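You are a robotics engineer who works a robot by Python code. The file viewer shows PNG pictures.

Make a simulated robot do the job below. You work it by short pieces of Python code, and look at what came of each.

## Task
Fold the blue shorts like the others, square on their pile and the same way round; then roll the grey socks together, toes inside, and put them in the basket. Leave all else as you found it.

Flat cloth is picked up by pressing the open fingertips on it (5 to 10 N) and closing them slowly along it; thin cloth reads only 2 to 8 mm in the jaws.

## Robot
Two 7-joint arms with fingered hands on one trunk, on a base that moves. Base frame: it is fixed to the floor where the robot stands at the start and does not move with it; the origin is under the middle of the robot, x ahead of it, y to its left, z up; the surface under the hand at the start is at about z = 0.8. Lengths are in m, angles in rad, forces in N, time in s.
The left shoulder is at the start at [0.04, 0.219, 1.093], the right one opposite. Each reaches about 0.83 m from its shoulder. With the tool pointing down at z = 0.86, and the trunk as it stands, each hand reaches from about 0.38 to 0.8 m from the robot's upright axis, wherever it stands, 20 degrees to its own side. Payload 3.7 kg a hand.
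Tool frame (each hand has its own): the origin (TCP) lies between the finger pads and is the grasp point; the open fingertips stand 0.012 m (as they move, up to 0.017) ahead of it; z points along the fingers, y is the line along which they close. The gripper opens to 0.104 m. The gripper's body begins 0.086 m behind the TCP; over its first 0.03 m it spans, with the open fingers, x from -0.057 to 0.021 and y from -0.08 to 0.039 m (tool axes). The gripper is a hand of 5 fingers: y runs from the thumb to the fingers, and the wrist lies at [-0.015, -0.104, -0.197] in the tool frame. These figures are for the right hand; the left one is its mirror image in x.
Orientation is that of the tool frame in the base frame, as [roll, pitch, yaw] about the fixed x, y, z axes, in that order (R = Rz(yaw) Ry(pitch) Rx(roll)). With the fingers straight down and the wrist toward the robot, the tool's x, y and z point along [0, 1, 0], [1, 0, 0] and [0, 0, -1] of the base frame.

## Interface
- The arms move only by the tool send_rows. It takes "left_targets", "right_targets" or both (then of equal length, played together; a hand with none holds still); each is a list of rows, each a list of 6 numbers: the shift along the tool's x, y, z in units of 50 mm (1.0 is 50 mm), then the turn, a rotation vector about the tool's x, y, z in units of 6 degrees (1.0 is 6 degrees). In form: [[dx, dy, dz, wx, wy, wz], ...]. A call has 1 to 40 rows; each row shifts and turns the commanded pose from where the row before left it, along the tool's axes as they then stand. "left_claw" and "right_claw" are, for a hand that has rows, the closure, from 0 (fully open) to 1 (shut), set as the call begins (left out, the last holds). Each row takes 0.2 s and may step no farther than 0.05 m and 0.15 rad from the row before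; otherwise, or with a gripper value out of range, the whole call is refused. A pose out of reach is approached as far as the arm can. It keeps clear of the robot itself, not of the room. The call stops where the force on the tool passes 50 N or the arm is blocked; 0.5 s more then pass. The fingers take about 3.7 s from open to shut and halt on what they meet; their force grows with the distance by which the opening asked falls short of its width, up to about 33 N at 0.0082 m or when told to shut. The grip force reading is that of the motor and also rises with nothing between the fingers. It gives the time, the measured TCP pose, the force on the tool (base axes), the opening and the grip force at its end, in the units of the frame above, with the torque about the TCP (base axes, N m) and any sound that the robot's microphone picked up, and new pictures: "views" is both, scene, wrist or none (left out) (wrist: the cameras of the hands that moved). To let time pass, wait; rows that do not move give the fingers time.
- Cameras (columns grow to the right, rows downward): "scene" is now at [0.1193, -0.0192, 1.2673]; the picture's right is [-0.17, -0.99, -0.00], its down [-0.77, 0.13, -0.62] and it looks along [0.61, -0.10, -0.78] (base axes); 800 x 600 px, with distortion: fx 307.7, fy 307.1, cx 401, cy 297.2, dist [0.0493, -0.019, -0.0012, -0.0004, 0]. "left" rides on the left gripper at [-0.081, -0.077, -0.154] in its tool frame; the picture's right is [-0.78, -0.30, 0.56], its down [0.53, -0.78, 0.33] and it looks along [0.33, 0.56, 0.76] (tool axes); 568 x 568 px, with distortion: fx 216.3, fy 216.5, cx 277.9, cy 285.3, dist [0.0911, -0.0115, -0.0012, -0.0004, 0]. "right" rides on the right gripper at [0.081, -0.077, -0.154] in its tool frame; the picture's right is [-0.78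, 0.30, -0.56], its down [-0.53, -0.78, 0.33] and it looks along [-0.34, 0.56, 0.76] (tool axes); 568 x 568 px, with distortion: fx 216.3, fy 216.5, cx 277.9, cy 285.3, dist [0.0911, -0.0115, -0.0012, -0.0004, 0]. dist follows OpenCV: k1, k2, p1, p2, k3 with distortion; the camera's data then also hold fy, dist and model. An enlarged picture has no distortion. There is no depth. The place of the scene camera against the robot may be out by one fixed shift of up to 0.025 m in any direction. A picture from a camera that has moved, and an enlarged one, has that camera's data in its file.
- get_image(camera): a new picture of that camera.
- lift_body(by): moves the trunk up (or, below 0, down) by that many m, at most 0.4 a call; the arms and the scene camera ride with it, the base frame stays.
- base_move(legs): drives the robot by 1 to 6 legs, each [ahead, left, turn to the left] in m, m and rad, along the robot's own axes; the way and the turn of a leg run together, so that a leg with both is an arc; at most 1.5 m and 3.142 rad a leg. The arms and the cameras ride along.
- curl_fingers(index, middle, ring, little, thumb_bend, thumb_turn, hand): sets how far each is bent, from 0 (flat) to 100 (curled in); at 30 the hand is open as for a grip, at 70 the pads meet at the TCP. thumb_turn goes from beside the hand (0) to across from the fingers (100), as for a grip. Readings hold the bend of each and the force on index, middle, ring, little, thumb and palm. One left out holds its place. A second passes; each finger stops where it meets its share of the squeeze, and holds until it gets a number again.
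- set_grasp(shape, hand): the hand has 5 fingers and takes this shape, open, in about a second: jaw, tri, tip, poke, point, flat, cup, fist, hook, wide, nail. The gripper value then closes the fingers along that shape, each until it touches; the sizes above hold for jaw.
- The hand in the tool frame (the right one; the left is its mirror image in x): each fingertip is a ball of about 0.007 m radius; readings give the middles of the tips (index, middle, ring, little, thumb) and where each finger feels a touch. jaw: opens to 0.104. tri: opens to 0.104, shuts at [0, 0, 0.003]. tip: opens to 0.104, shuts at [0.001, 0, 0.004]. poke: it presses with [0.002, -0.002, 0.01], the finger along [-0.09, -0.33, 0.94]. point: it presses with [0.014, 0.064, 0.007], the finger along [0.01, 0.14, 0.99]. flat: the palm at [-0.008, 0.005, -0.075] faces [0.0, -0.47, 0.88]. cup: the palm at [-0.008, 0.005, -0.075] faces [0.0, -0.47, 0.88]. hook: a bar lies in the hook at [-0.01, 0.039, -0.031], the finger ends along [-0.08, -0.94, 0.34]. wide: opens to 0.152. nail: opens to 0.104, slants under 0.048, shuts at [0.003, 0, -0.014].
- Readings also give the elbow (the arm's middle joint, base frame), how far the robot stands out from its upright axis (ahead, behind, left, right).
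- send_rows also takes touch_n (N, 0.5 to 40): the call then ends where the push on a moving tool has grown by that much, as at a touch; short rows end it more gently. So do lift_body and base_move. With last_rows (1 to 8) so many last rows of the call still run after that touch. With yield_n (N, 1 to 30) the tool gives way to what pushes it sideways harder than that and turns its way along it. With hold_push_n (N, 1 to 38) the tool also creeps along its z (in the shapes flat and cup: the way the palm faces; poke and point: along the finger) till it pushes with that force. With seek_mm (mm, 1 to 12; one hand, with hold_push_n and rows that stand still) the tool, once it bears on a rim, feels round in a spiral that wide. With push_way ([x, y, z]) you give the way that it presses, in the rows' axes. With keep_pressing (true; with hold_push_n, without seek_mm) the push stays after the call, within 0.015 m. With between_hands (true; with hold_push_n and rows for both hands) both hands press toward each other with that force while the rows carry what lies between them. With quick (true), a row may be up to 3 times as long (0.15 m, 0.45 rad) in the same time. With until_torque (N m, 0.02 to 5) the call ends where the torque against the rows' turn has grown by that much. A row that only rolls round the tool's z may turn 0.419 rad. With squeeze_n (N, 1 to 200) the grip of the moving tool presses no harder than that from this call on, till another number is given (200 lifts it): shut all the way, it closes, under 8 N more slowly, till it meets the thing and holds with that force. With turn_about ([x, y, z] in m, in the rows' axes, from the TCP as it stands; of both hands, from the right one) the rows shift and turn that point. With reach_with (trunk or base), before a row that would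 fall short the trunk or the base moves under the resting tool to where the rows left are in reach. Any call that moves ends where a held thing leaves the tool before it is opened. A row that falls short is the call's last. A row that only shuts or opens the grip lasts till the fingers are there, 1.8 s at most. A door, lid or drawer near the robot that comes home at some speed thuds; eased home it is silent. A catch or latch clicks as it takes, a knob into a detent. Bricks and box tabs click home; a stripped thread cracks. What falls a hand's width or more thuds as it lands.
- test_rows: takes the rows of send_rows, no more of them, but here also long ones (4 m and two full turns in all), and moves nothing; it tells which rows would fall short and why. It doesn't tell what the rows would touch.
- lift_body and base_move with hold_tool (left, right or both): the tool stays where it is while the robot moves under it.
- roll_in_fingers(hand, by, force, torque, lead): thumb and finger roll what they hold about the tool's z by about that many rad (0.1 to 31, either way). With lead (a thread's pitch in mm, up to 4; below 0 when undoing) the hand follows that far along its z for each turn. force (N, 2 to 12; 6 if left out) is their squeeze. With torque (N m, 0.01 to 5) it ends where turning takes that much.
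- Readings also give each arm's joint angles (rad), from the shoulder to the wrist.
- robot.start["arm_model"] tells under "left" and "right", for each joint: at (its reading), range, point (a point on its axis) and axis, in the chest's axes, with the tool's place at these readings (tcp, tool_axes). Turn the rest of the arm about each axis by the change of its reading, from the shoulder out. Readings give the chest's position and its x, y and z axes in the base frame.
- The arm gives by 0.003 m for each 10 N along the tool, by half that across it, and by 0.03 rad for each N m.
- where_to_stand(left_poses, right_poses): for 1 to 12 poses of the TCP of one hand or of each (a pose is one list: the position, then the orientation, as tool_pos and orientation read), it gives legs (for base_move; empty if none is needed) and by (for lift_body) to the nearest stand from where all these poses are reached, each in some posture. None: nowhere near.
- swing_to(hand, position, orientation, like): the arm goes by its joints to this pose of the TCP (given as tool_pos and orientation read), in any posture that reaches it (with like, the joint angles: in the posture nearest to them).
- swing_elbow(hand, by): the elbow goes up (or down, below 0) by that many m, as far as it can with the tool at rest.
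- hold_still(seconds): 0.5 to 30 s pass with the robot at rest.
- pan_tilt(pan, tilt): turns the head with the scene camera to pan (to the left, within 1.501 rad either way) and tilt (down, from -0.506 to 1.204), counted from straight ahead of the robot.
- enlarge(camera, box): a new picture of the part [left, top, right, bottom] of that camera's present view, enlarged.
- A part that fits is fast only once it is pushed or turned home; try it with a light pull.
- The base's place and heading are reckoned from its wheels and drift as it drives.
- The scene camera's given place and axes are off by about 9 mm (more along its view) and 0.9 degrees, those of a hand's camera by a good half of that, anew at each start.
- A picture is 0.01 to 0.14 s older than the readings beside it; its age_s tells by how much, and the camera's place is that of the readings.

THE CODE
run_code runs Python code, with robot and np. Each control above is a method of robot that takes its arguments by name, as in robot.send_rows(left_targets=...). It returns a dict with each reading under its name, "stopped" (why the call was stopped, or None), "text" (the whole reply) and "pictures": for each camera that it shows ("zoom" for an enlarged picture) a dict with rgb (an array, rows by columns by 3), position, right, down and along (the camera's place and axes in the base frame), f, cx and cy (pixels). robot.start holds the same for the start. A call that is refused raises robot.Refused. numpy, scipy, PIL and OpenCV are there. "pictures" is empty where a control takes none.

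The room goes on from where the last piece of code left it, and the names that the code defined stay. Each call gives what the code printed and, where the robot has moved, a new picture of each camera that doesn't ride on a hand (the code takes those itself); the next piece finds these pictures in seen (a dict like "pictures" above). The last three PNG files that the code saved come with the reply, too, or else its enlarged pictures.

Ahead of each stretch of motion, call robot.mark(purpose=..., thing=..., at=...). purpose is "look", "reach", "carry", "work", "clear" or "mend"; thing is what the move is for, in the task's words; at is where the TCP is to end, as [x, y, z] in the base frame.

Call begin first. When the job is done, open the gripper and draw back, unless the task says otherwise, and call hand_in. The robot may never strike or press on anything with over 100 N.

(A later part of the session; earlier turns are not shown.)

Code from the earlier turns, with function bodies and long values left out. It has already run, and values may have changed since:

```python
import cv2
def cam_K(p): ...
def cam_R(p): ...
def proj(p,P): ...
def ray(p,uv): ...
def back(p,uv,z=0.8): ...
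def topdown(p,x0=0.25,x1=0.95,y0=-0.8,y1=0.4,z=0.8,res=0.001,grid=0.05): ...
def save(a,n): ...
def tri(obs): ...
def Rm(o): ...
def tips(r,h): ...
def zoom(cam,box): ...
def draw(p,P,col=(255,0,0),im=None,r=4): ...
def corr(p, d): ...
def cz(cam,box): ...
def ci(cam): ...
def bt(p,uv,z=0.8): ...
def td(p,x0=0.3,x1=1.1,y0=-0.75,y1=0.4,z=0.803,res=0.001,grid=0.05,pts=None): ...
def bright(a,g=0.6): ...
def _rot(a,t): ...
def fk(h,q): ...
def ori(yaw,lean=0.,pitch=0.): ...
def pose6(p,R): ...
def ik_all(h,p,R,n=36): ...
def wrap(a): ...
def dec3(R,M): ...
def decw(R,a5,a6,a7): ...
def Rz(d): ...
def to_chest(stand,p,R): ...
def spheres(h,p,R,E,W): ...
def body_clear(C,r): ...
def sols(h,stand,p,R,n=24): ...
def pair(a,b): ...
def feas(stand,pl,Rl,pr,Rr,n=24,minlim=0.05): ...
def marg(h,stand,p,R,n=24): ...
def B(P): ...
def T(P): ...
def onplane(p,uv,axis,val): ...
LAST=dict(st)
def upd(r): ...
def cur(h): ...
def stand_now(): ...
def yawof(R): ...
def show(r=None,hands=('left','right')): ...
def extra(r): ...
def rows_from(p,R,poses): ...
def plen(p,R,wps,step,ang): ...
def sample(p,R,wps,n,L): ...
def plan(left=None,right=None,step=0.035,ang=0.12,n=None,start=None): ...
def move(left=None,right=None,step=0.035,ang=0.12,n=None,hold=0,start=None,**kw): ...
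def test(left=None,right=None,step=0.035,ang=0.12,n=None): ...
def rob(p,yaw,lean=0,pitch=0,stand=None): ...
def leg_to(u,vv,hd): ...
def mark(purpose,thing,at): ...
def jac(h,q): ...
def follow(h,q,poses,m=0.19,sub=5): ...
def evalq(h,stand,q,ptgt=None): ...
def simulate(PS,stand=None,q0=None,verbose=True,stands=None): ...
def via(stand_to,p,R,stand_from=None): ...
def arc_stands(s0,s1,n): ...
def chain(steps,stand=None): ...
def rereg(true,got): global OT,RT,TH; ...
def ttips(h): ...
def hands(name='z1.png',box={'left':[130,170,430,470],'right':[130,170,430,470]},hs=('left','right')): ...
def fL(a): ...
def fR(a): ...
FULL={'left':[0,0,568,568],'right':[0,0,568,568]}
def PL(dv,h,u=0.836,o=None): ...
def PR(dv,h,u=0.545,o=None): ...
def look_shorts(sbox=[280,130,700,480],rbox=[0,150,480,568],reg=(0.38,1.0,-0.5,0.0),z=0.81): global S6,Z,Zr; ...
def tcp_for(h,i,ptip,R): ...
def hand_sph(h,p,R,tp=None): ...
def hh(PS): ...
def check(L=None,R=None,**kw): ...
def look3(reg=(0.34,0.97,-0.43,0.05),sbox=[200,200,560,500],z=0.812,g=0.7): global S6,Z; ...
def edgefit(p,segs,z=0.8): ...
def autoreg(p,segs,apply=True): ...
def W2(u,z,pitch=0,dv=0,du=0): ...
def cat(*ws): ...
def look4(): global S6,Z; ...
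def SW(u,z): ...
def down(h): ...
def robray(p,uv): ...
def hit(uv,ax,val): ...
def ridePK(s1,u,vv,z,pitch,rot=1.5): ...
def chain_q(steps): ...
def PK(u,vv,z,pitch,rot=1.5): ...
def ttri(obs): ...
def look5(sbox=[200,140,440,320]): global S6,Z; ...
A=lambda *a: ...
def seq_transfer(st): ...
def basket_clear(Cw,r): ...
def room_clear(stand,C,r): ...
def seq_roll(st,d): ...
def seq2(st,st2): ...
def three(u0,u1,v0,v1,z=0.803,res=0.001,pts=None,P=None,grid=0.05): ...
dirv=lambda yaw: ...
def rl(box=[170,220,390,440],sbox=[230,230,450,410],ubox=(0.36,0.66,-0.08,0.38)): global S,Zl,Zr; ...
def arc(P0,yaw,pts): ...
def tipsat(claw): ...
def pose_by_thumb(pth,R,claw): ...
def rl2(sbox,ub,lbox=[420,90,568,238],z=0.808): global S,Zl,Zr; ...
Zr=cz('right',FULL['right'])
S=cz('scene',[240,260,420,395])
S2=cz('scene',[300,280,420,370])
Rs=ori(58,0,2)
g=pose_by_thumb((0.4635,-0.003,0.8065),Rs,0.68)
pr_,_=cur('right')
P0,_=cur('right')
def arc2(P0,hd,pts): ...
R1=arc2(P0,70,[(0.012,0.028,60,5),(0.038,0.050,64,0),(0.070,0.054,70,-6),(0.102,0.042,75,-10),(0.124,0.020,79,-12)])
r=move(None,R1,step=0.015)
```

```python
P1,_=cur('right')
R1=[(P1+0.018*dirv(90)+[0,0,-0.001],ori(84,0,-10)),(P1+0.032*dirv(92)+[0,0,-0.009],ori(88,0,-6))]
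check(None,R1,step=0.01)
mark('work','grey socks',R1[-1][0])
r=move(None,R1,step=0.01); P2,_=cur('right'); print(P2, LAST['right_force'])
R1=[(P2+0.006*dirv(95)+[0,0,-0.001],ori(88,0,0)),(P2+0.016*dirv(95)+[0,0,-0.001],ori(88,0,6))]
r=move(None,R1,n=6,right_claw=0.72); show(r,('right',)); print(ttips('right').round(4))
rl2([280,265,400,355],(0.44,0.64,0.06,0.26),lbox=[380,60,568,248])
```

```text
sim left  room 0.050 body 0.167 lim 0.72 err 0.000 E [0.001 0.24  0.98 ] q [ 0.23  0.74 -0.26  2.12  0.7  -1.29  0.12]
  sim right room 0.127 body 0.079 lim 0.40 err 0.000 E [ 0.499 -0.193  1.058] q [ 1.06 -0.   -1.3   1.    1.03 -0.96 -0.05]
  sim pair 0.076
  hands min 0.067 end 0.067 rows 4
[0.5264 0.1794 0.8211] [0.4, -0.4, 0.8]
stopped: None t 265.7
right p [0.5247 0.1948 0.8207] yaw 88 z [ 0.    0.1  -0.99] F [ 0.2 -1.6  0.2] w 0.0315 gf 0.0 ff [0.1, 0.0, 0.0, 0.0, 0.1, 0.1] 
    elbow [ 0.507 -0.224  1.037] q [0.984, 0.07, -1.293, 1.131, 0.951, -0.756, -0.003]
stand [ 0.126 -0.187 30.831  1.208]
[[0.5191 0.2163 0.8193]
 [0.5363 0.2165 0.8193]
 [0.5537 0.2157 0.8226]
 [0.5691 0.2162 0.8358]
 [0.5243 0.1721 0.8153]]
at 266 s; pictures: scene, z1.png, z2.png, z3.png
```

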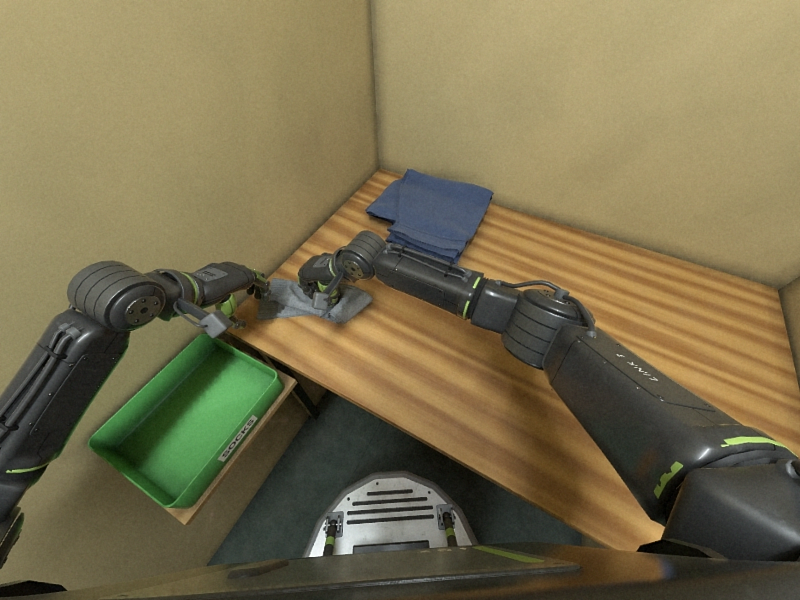

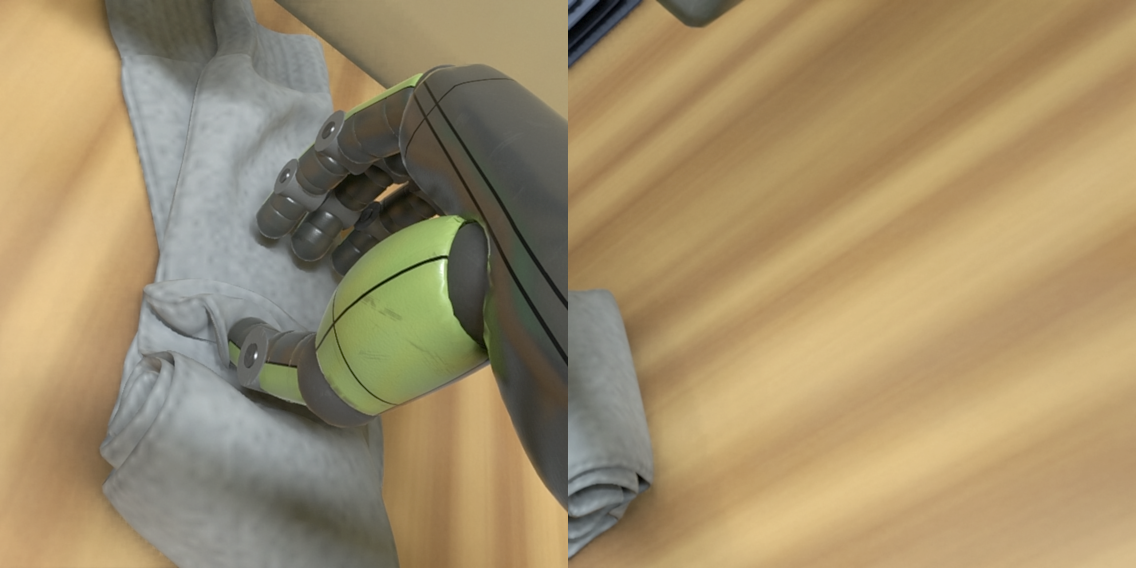

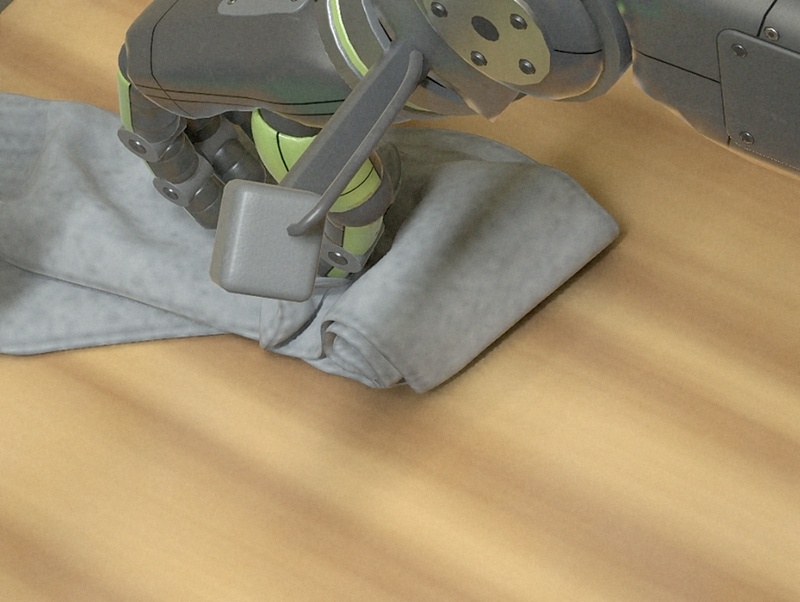

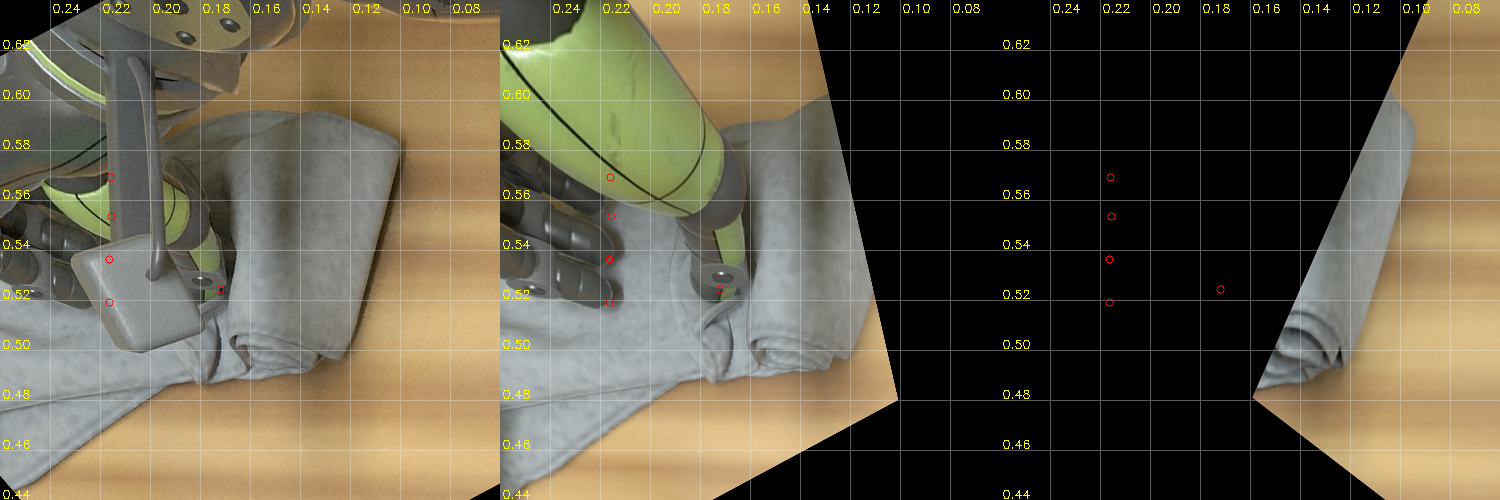

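```python
P2,_=cur('right')
R1=[(P2+0.010*dirv(95)+[0,0,0.004],ori(88,0,4)),(P2+0.018*dirv(95)+[0,0,0.020],ori(88,0,2)),(P2+0.008*dirv(95)+[0,0,0.038],ori(87,0,4)),(A(0.538,0.145,0.858),ori(85,0,8))]
check(None,R1,step=0.014)
mark('work','grey socks',A(0.538,0.13,0.82))
r=move(None,R1,step=0.014,right_claw=0.58); show(r,('right',)); print(ttips('right').round(4))
rl2([280,265,400,355],(0.44,0.64,0.06,0.26),lbox=[330,90,500,260],z=0.812)
```

```text
sim left  room 0.050 body 0.167 lim 0.72 err 0.000 E [0.001 0.24  0.98 ] q [ 0.23  0.74 -0.26  2.12  0.7  -1.29  0.12]
  sim right room 0.103 body 0.078 lim 0.39 err 0.000 E [ 0.53 -0.28  1.04] q [ 0.98  0.28 -1.26  1.43  0.89 -0.82  0.14]
  sim pair 0.068
  hands min 0.049 end 0.091 rows 8
stopped: None t 267.9
right p [0.5381 0.146  0.8574] yaw 85 z [ 0.02  0.14 -0.99] F [ 0.1 -0.2 -0.3] w 0.0441 gf 0.0 ff [0.1, 0.0, 0.0, 0.0, 0.0, 0.1] 
    elbow [ 0.537 -0.281  1.045] q [0.998, 0.276, -1.297, 1.438, 0.885, -0.808, 0.178]
stand [ 0.126 -0.187 30.831  1.208]
[[0.5349 0.1744 0.8572]
 [0.5522 0.1746 0.8573]
 [0.5677 0.1722 0.8612]
 [0.5833 0.1721 0.8736]
 [0.5357 0.1171 0.8498]]
at 268 s; pictures: scene, z1.png, z2.png, z3.png
```

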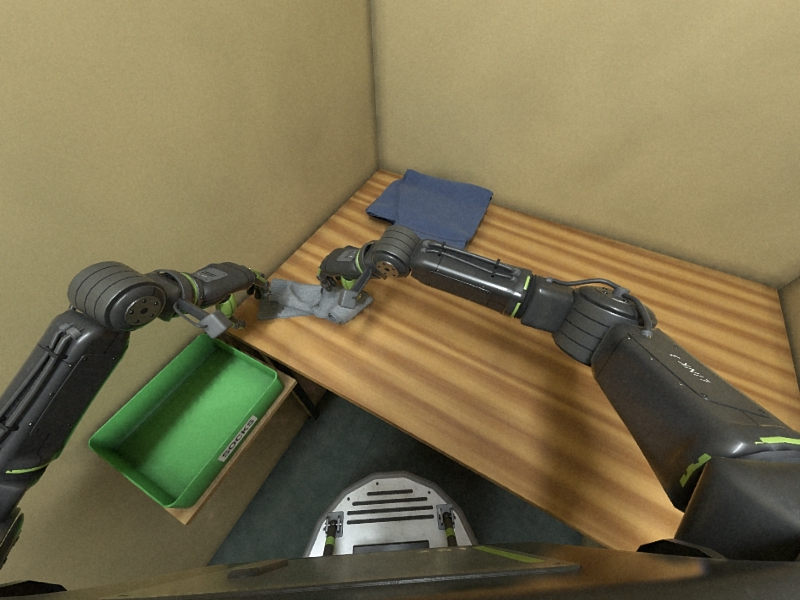

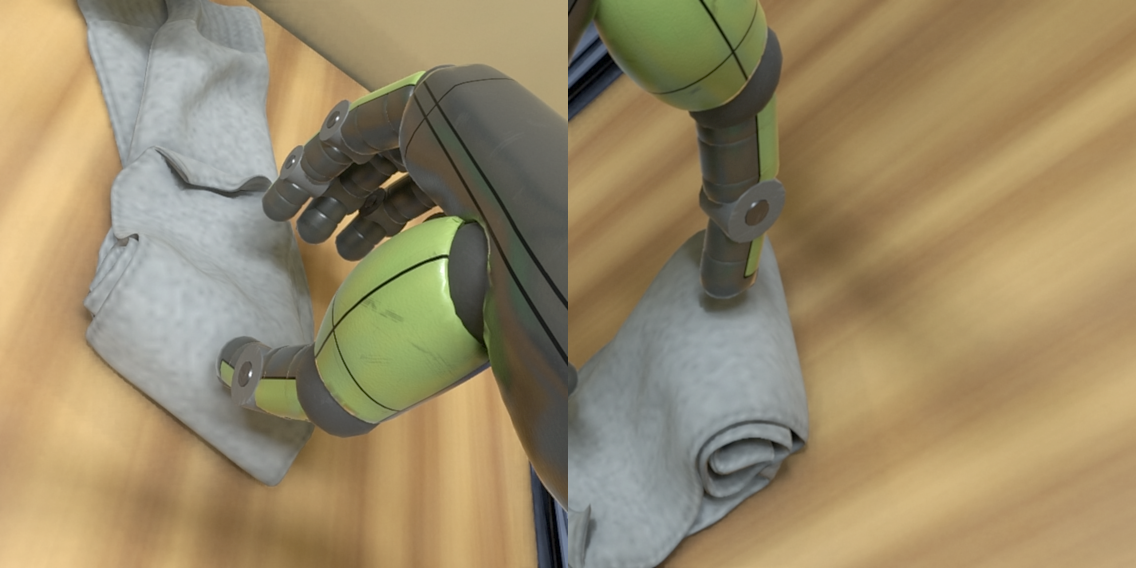

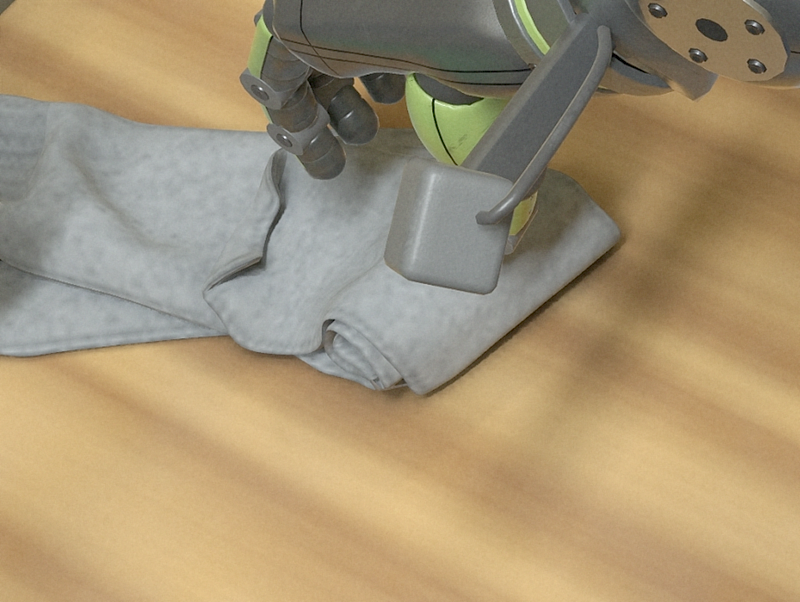

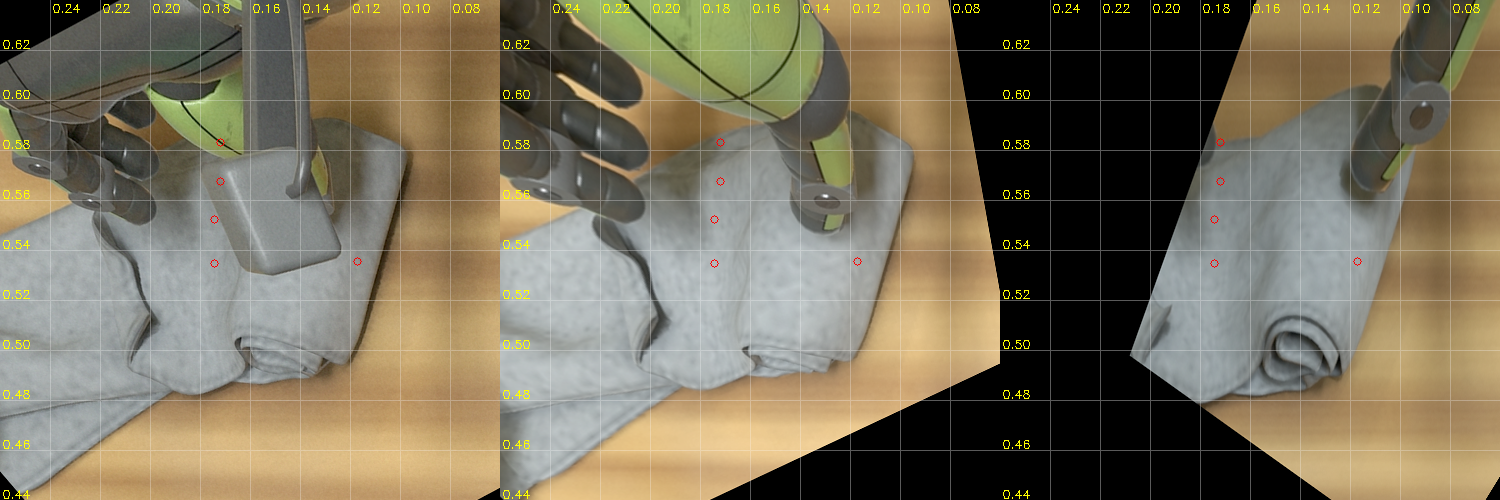

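```python
Rs=ori(80,0,16)
g=pose_by_thumb((0.535,0.097,0.808),Rs,0.58); print(g[0], g[0]+Rs@A(0,tipsat(0.58),0.0036))
R1=[(g[0]+0.006*dirv(80)+[0,0,0.028],ori(82,0,13)),(g[0]+[0,0,0.012],Rs),g]
check(None,R1,step=0.015)
r=move(None,R1,step=0.015); print(r['stopped'],ttips('right').round(4))
Rs2=ori(80,0,11); g2=pose_by_thumb((0.535,0.098,0.8055),Rs2,0.58)
r=move(None,[g2],n=3,hold_push_n=4); show(r,('right',)); print(ttips('right').round(4))
rl2([280,265,400,355],(0.44,0.64,0.06,0.26),lbox=[330,90,500,260],z=0.812)
```

```text
[0.5398 0.124  0.819 ] [0.5448 0.1527 0.8236]
  sim left  room 0.050 body 0.167 lim 0.72 err 0.000 E [0.001 0.24  0.98 ] q [ 0.23  0.74 -0.26  2.11  0.7  -1.29  0.12]
  sim right room 0.102 body 0.109 lim 0.74 err 0.000 E [ 0.513 -0.323  1.007] q [ 0.81  0.37 -1.25  1.51  0.64 -0.62  0.31]
  sim pair 0.122
  hands min 0.103 end 0.120 rows 4
None [[0.5388 0.1516 0.8224]
 [0.556  0.1502 0.8226]
 [0.5711 0.1458 0.8263]
 [0.5864 0.1426 0.8386]
 [0.5345 0.096  0.8073]]
stopped: None t 270.1
right p [0.5404 0.1266 0.8155] yaw 80 z [ 0.03  0.19 -0.98] F [-0.2 -1.8  4.9] w 0.0445 gf 0.0 ff [0.0, 0.0, 0.0, 0.1, 4.9, 0.1] 
    elbow [ 0.52  -0.309  1.013] q [0.859, 0.325, -1.271, 1.471, 0.681, -0.714, 0.304]
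stand [ 0.126 -0.187 30.831  1.208]
[[0.54   0.1551 0.8168]
 [0.5572 0.1536 0.8169]
 [0.5723 0.1495 0.8206]
 [0.5878 0.1473 0.8329]
 [0.5352 0.0985 0.8063]]
at 270 s; pictures: scene, z1.png, z2.png, z3.png
```

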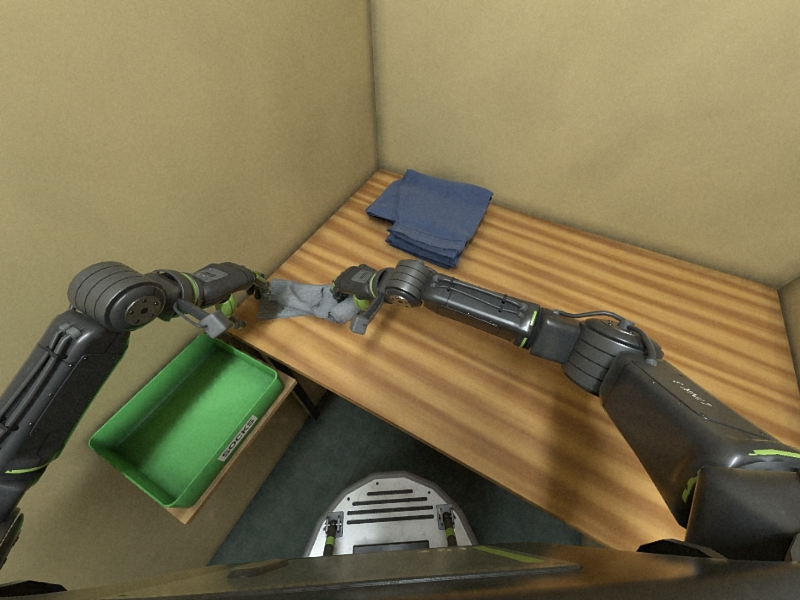

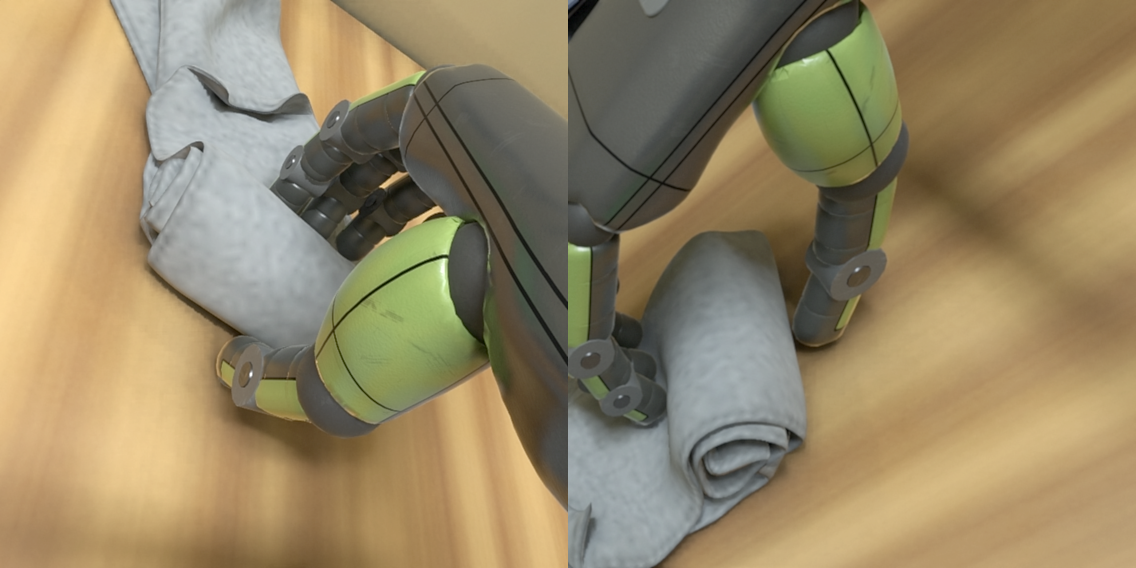

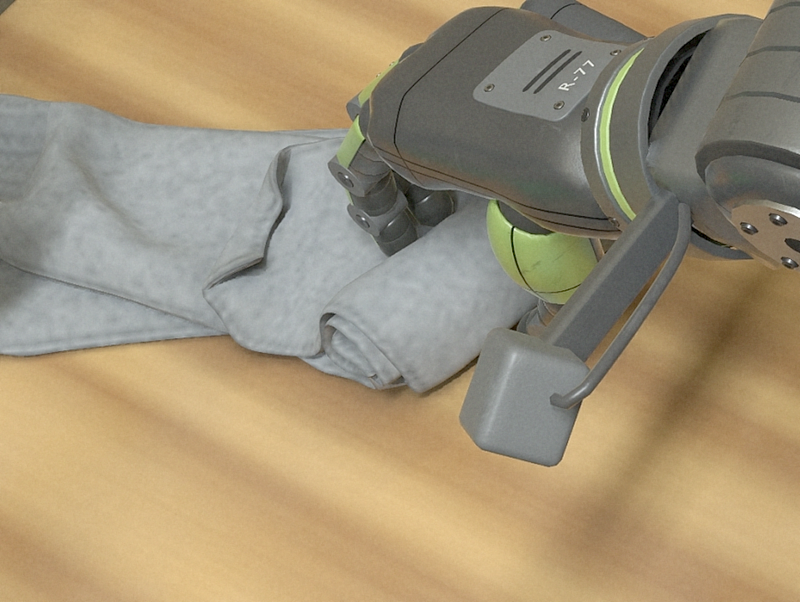

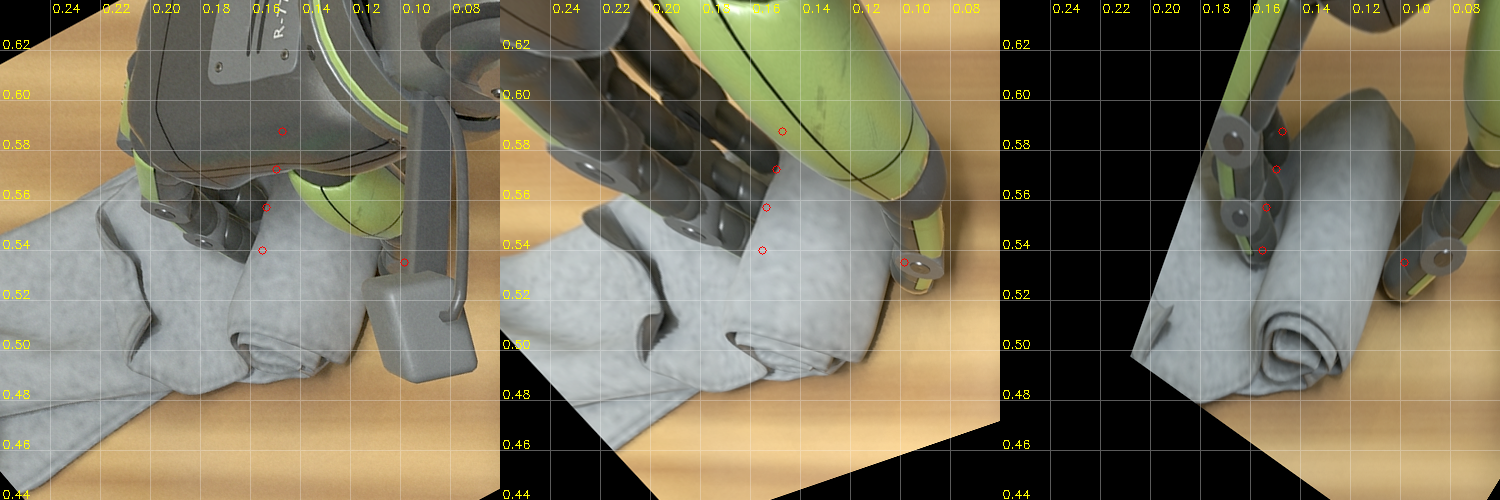

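```python
pr_,Rr=cur('right')
R1=[(pr_+0.018*Rr[:,1],ori(79,0,11))]
r=move(None,R1,n=7,hold=2,right_claw=1.0,squeeze_n=12); show(r,('right',)); print(ttips('right').round(4))
rl2([280,265,400,355],(0.44,0.64,0.06,0.26),lbox=[330,90,500,260],z=0.812)
```

```text
stopped: None t 272.3
right p [0.5435 0.1441 0.8169] yaw 79 z [ 0.04  0.19 -0.98] F [ 0.4 -0.1  1.9] w 0.0 gf 8.3 ff [0.1, 0.0, 0.0, 0.0, 0.0, 0.2] 
    elbow [ 0.517 -0.291  1.014] q [0.874, 0.269, -1.265, 1.408, 0.667, -0.724, 0.312]
stand [ 0.126 -0.187 30.831  1.208]
[[0.5382 0.1509 0.8135]
 [0.5557 0.1494 0.8138]
 [0.5716 0.1399 0.8166]
 [0.5858 0.1356 0.8291]
 [0.5397 0.1261 0.8104]]
at 272 s; pictures: scene, z1.png, z2.png, z3.png
```

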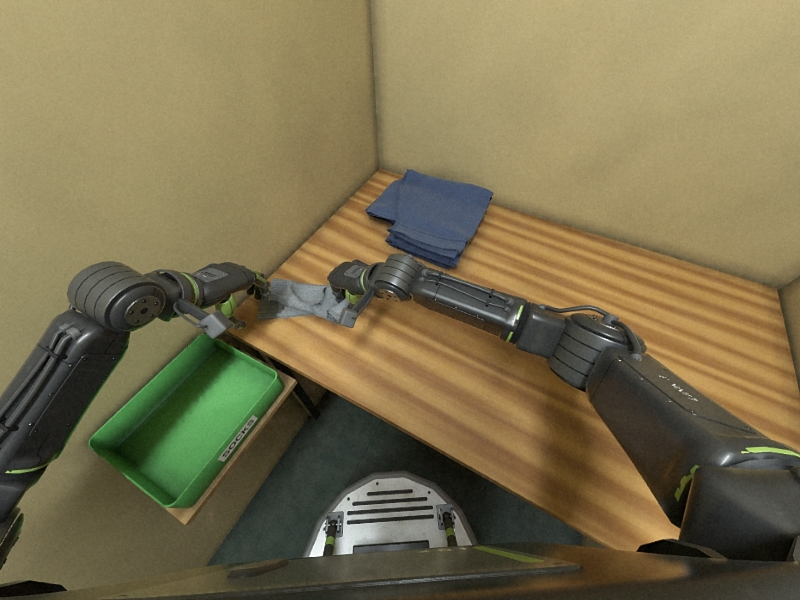

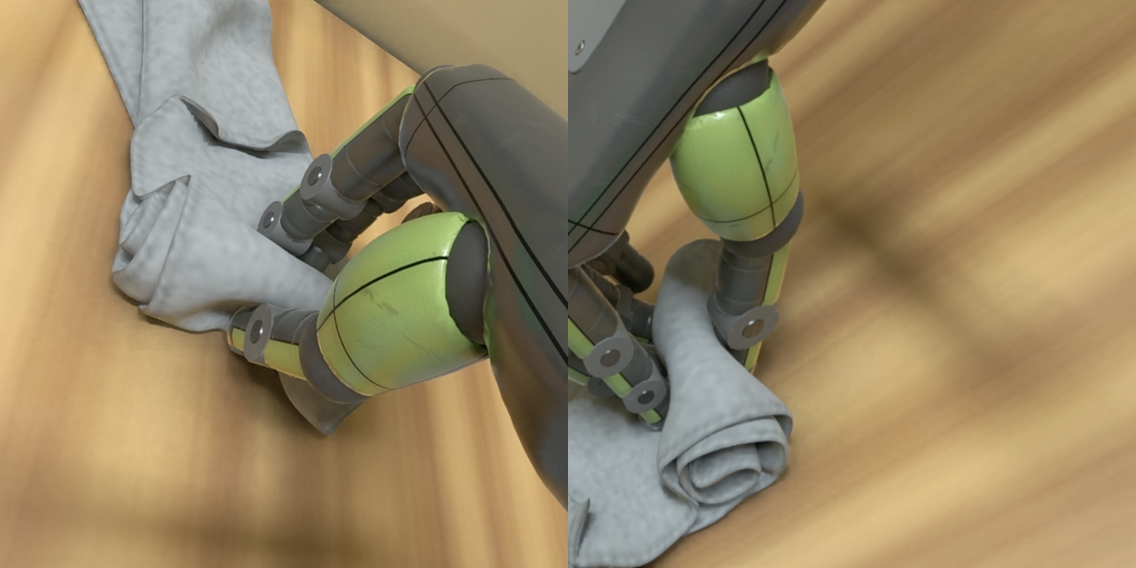

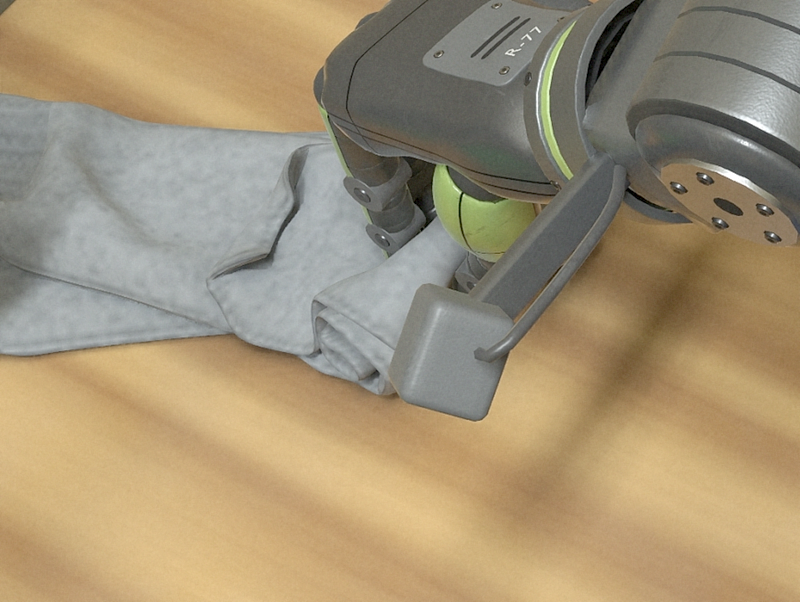

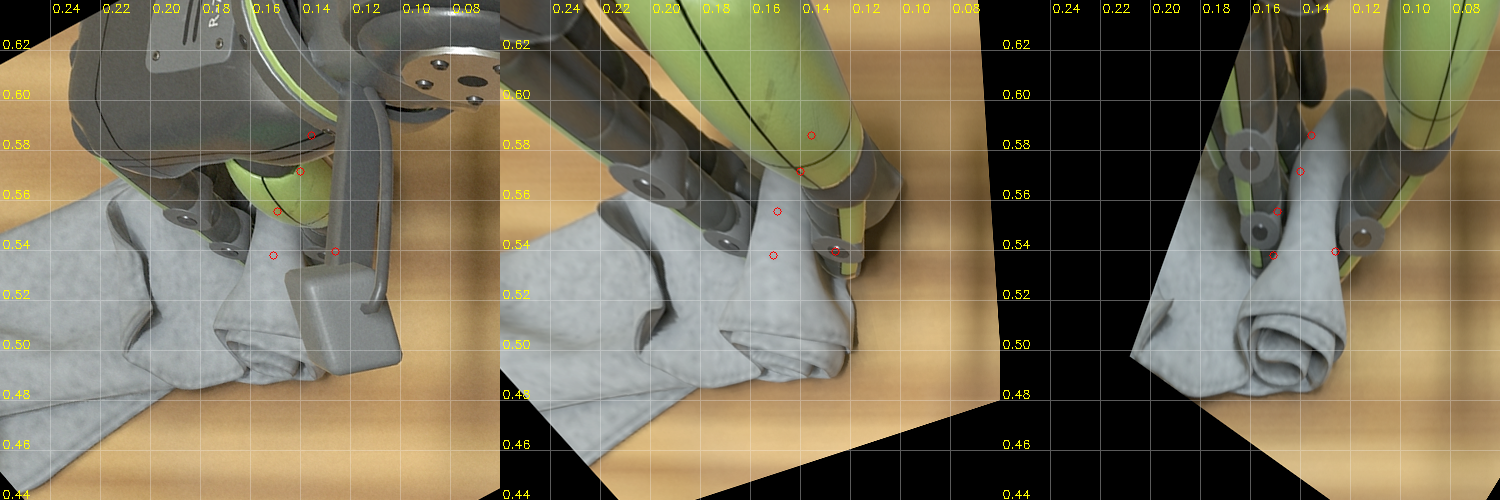

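```python
P0,_=cur('right')
R1=[(A(0.540,0.150,0.86),ori(80,3,10)),(A(0.536,0.150,0.93),ori(80,10,6)),(A(0.535,0.135,0.99),ori(78,15,3)),(A(0.535,0.11,1.025),ori(76,17,2))]
check(None,R1,step=0.022); test(None,R1)
mark('work','grey socks',A(0.56,-0.05,0.83))
r=move(None,R1,step=0.022); show(r,('right',)); print(ttips('right').round(4))
Z=hands(box=FULL); S=cz('scene',[220,170,420,350]); save(bright(S['rgb'],0.7),'z2.png')
```

```text
sim left  room 0.050 body 0.167 lim 0.72 err 0.000 E [0.001 0.24  0.98 ] q [ 0.23  0.74 -0.26  2.11  0.7  -1.29  0.12]
  sim right room 0.131 body 0.102 lim 0.54 err 0.000 E [ 0.559 -0.252  1.124] q [ 1.27  0.25 -1.21  1.78  0.73 -1.47  0.47]
  sim pair 0.066
  hands min 0.064 end 0.099 rows 10
7 rows: every row is in reach
right fingertips at the last pose, as now bent (base frame): [[0.543, 0.035, 1.019], [0.559, 0.03, 1.023], [0.571, 0.02, 1.032], [0.581, 0.017, 1.049], [0.541, 0.012, 1.021]]
stopped: None t 275.4
right p [0.5347 0.1093 1.0244] yaw 77 z [ 0.29 -0.04 -0.96] F [ 0.2  0.  -0.7] w 0.0 gf 12.2 ff [0.0, 0.0, 0.0, 0.0, 0.1, 0.0] 
    elbow [ 0.562 -0.252  1.12 ] q [1.26, 0.232, -1.199, 1.791, 0.717, -1.487, 0.475]
stand [ 0.126 -0.187 30.831  1.208]
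[[0.5311 0.1154 1.0184]
 [0.5477 0.1114 1.0221]
 [0.5615 0.104  1.0322]
 [0.5718 0.1021 1.0485]
 [0.5324 0.0927 1.0196]]
at 276 s; pictures: scene, z1.png, z2.png
```

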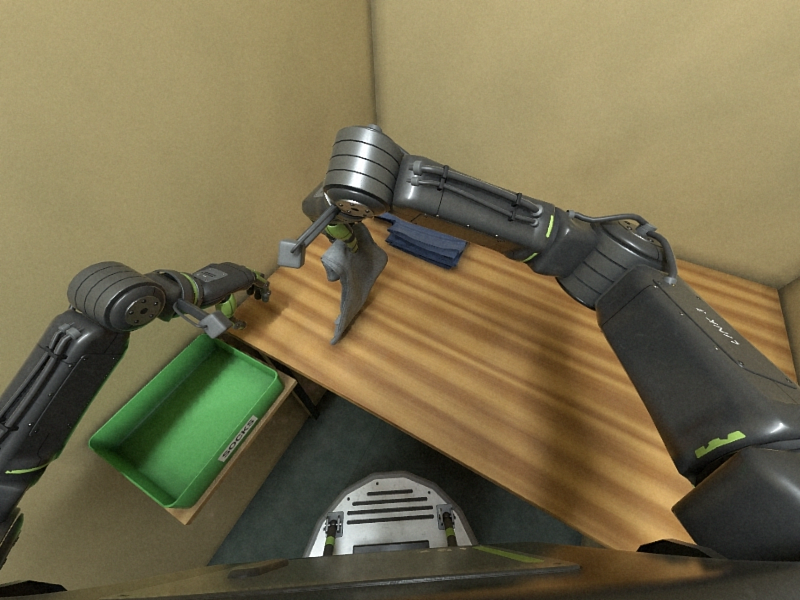

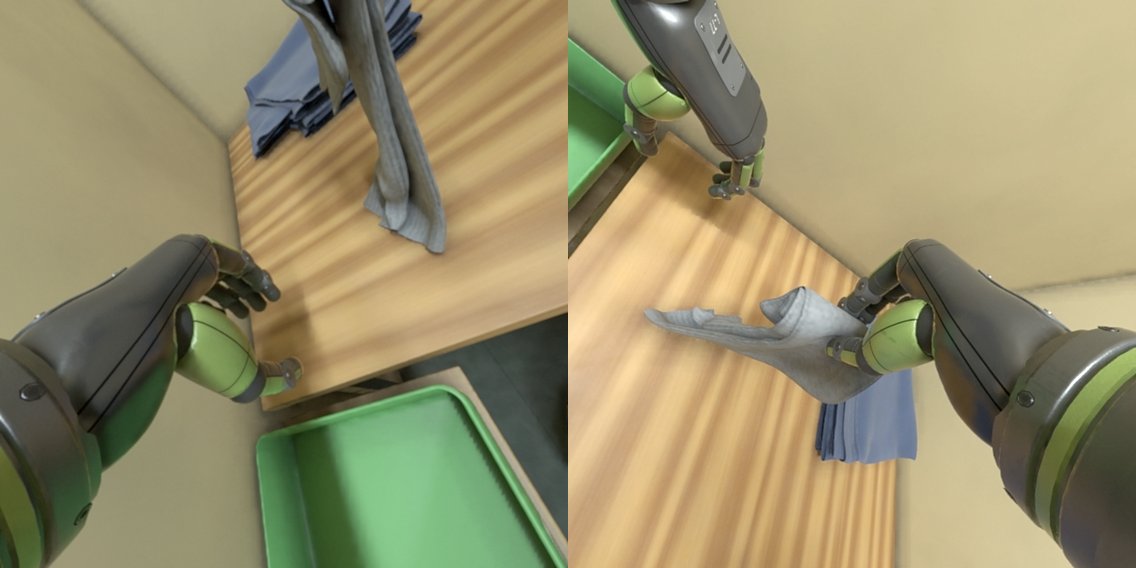

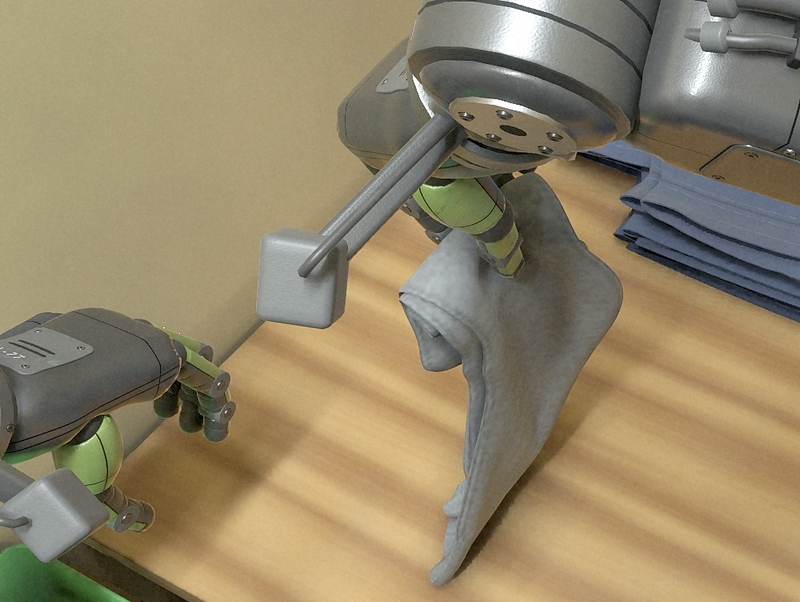

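```python
print(ttri([(Z[0],(437,252)),(S,(438,585)),(Z[1],(77,314))]))
Zl=cz('left',[300,100,470,270]); Zr=cz('right',[60,240,330,420])
save(np.hstack([bright(Zl['rgb'],0.7),cv2.resize(bright(Zr['rgb'],0.7),(568,568))]),'z1.png'); print(Zr['rgb'].shape)
print(bt(Z[0],(365,205),0.81),bt(Z[0],(365,205),0.83),bt(Z[0],(392,230),0.82))
```

```text
(array([0.4448, 0.1162, 0.8041]), [0.0011, 0.0006, 0.0017])
(568, 568, 3)
[[0.5406 0.147  0.81  ]] [[0.5215 0.1469 0.83  ]] [[0.4815 0.1384 0.82  ]]
at 276 s; pictures: z1.png
```

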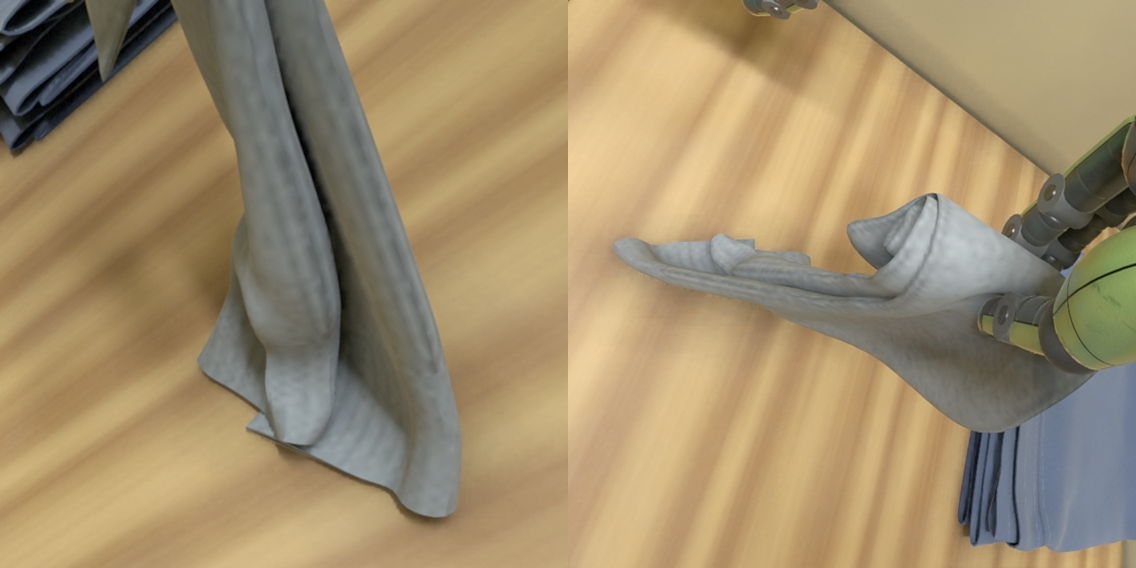

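```python
R1=[(A(0.535,0.085,1.065),ori(75,18,2))]
check(None,R1,step=0.018)
r=move(None,R1,step=0.018,hold=2); show(r,('right',))
Z=hands(box={'left':[280,20,520,260],'right':[20,180,340,500]}); S=cz('scene',[250,170,450,370]); save(bright(S['rgb'],0.7),'z2.png')
```

```text
sim left  room 0.050 body 0.167 lim 0.72 err 0.000 E [0.001 0.24  0.98 ] q [ 0.23  0.74 -0.26  2.12  0.7  -1.29  0.12]
  sim right room 0.214 body 0.125 lim 0.43 err 0.000 E [ 0.566 -0.261  1.141] q [ 1.32  0.29 -1.14  1.87  0.79 -1.58  0.48]
  sim pair 0.112
  hands min 0.111 end 0.136 rows 3
stopped: None t 277.0
right p [0.5352 0.0861 1.0646] yaw 76 z [ 0.31 -0.04 -0.95] F [ 0.3 -0.7 -0.7] w 0.0 gf 12.1 ff [0.0, 0.0, 0.1, 0.0, 0.0, 0.0] 
    elbow [ 0.571 -0.261  1.143] q [1.333, 0.272, -1.152, 1.871, 0.792, -1.583, 0.496]
stand [ 0.126 -0.187 30.831  1.208]
at 277 s; pictures: scene, z1.png, z2.png
```

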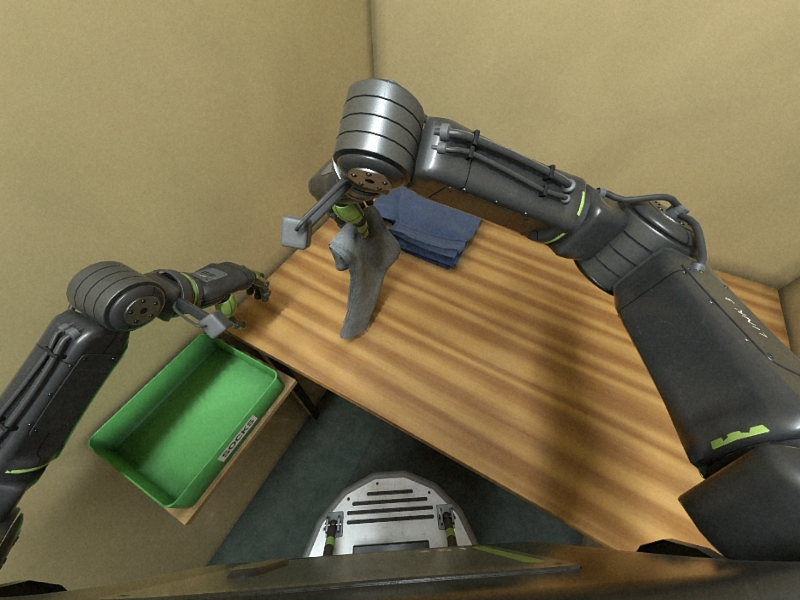

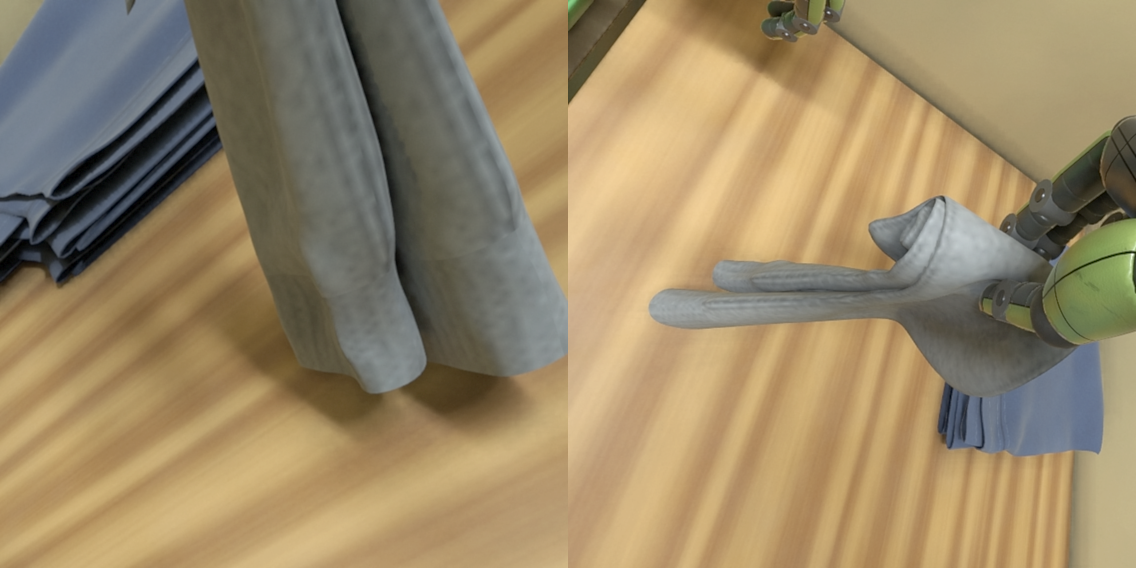

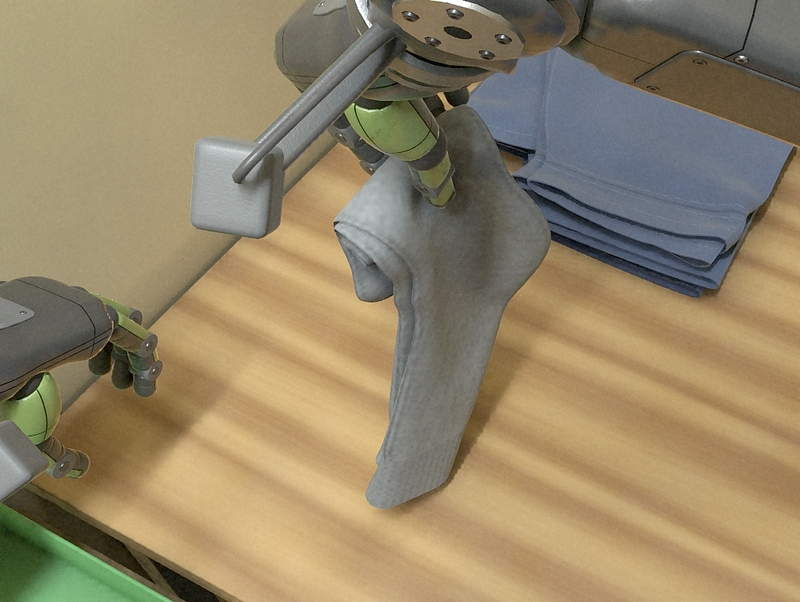

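```python
PALM=A(-0.015,0.005,-0.075); FD=A(0,0.88,0.47)
def flat_pose(c,psi,t,pitch=30):
    R=ori(psi,0,pitch); return (A(*c)-R@(PALM+t*FD),R)
def seq_flat(u,v_,psi):
    d=dirv(psi); c0=A(u,v_,0.828)
    lay=[(c0+0.17*d+[0,0,0.2],ori(psi-29,15,2)),(c0+0.08*d+[0,0,0.09],ori(psi-28,8,6)),(c0-0.025*d+[0,0,-0.008],ori(psi-27,0,11))]
    return [('move',None,lay),('move',None,[(c0+0.005*d,ori(psi+2,0,-30))]),
      ('move',None,[(c0+[0,0,0.05],ori(psi,0,-10)),flat_pose(c0+[0,0,0.05],psi,0.105),flat_pose(c0,psi,0.105)]),
      ('move',None,[flat_pose(c0+0.09*d+[0,0,0.004],psi,0.015)]),
      ('move',None,[flat_pose(c0+0.09*d+[0,0,0.004],psi,0.105)]),
      ('move',None,[flat_pose(c0+0.18*d+[0,0,0.01],psi,0.015)])]
for u,v_,psi in [(0.56,-0.14,105),(0.56,-0.10,105),(0.56,-0.14,90),(0.54,-0.10,90),(0.54,-0.14,75),(0.52,-0.08,75),(0.58,-0.16,75),(0.52,-0.1,60)]:
    print(u,v_,psi,chain_q(seq_flat(u,v_,psi)))
```

```text
0.56 -0.14 105 {'Lroom': [0.05, 0.05, 0.05, 0.05, 0.05, 0.05], 'Rroom': [0.096, 0.108, 0.01, 0.011, 0.014, 0.015], 'body': 0.133, 'lim': 0.2, 'err': 0.0, 'q4': (np.float64(2.12), np.float64(1.44))}
0.56 -0.1 105 {'Lroom': [0.05, 0.05, 0.05, 0.05, 0.05, 0.05], 'Rroom': [0.112, 0.121, 0.01, 0.011, 0.014, 0.015], 'body': 0.118, 'lim': 0.35, 'err': 0.0, 'q4': (np.float64(2.12), np.float64(1.34))}
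0.56 -0.14 90 {'Lroom': [0.05, 0.05, 0.05, 0.05, 0.05, 0.05], 'Rroom': [0.091, 0.104, 0.01, 0.011, 0.014, 0.015], 'body': 0.121, 'lim': 0.15, 'err': 0.0, 'q4': (np.float64(2.12), np.float64(1.44))}
0.54 -0.1 90 {'Lroom': [0.05, 0.05, 0.05, 0.05, 0.05, 0.05], 'Rroom': [0.112, 0.121, 0.01, 0.011, 0.014, 0.015], 'body': 0.116, 'lim': 0.32, 'err': 0.0, 'q4': (np.float64(2.12), np.float64(1.39))}
0.54 -0.14 75 {'Lroom': [0.05, 0.05, 0.05, 0.05, 0.05, 0.05], 'Rroom': [0.103, 0.113, 0.01, 0.011, 0.014, 0.015], 'body': 0.086, 'lim': 0.25, 'err': 0.0, 'q4': (np.float64(2.12), np.float64(1.49))}
0.52 -0.08 75 {'Lroom': [0.05, 0.05, 0.05, 0.05, 0.05, 0.05], 'Rroom': [0.112, 0.121, 0.01, 0.011, 0.014, 0.015], 'body': 0.051, 'lim': 0.26, 'err': 0.0, 'q4': (np.float64(2.12), np.float64(1.38))}
0.58 -0.16 75 {'Lroom': [0.05, 0.05, 0.05, 0.05, 0.05, 0.05], 'Rroom': [0.088, 0.098, 0.01, 0.011, 0.014, 0.015], 'body': 0.127, 'lim': 0.34, 'err': 0.0, 'q4': (np.float64(2.12), np.float64(1.41))}
0.52 -0.1 60 {'Lroom': [0.05, 0.05, 0.05, 0.05, 0.05, 0.05], 'Rroom': [0.112, 0.121, 0.01, 0.011, 0.014, 0.015], 'body': 0.009, 'lim': 0.19, 'err': 0.0, 'q4': (np.float64(2.12), np.float64(1.44))}
at 277 s; pictures: none, as the robot has not moved
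```

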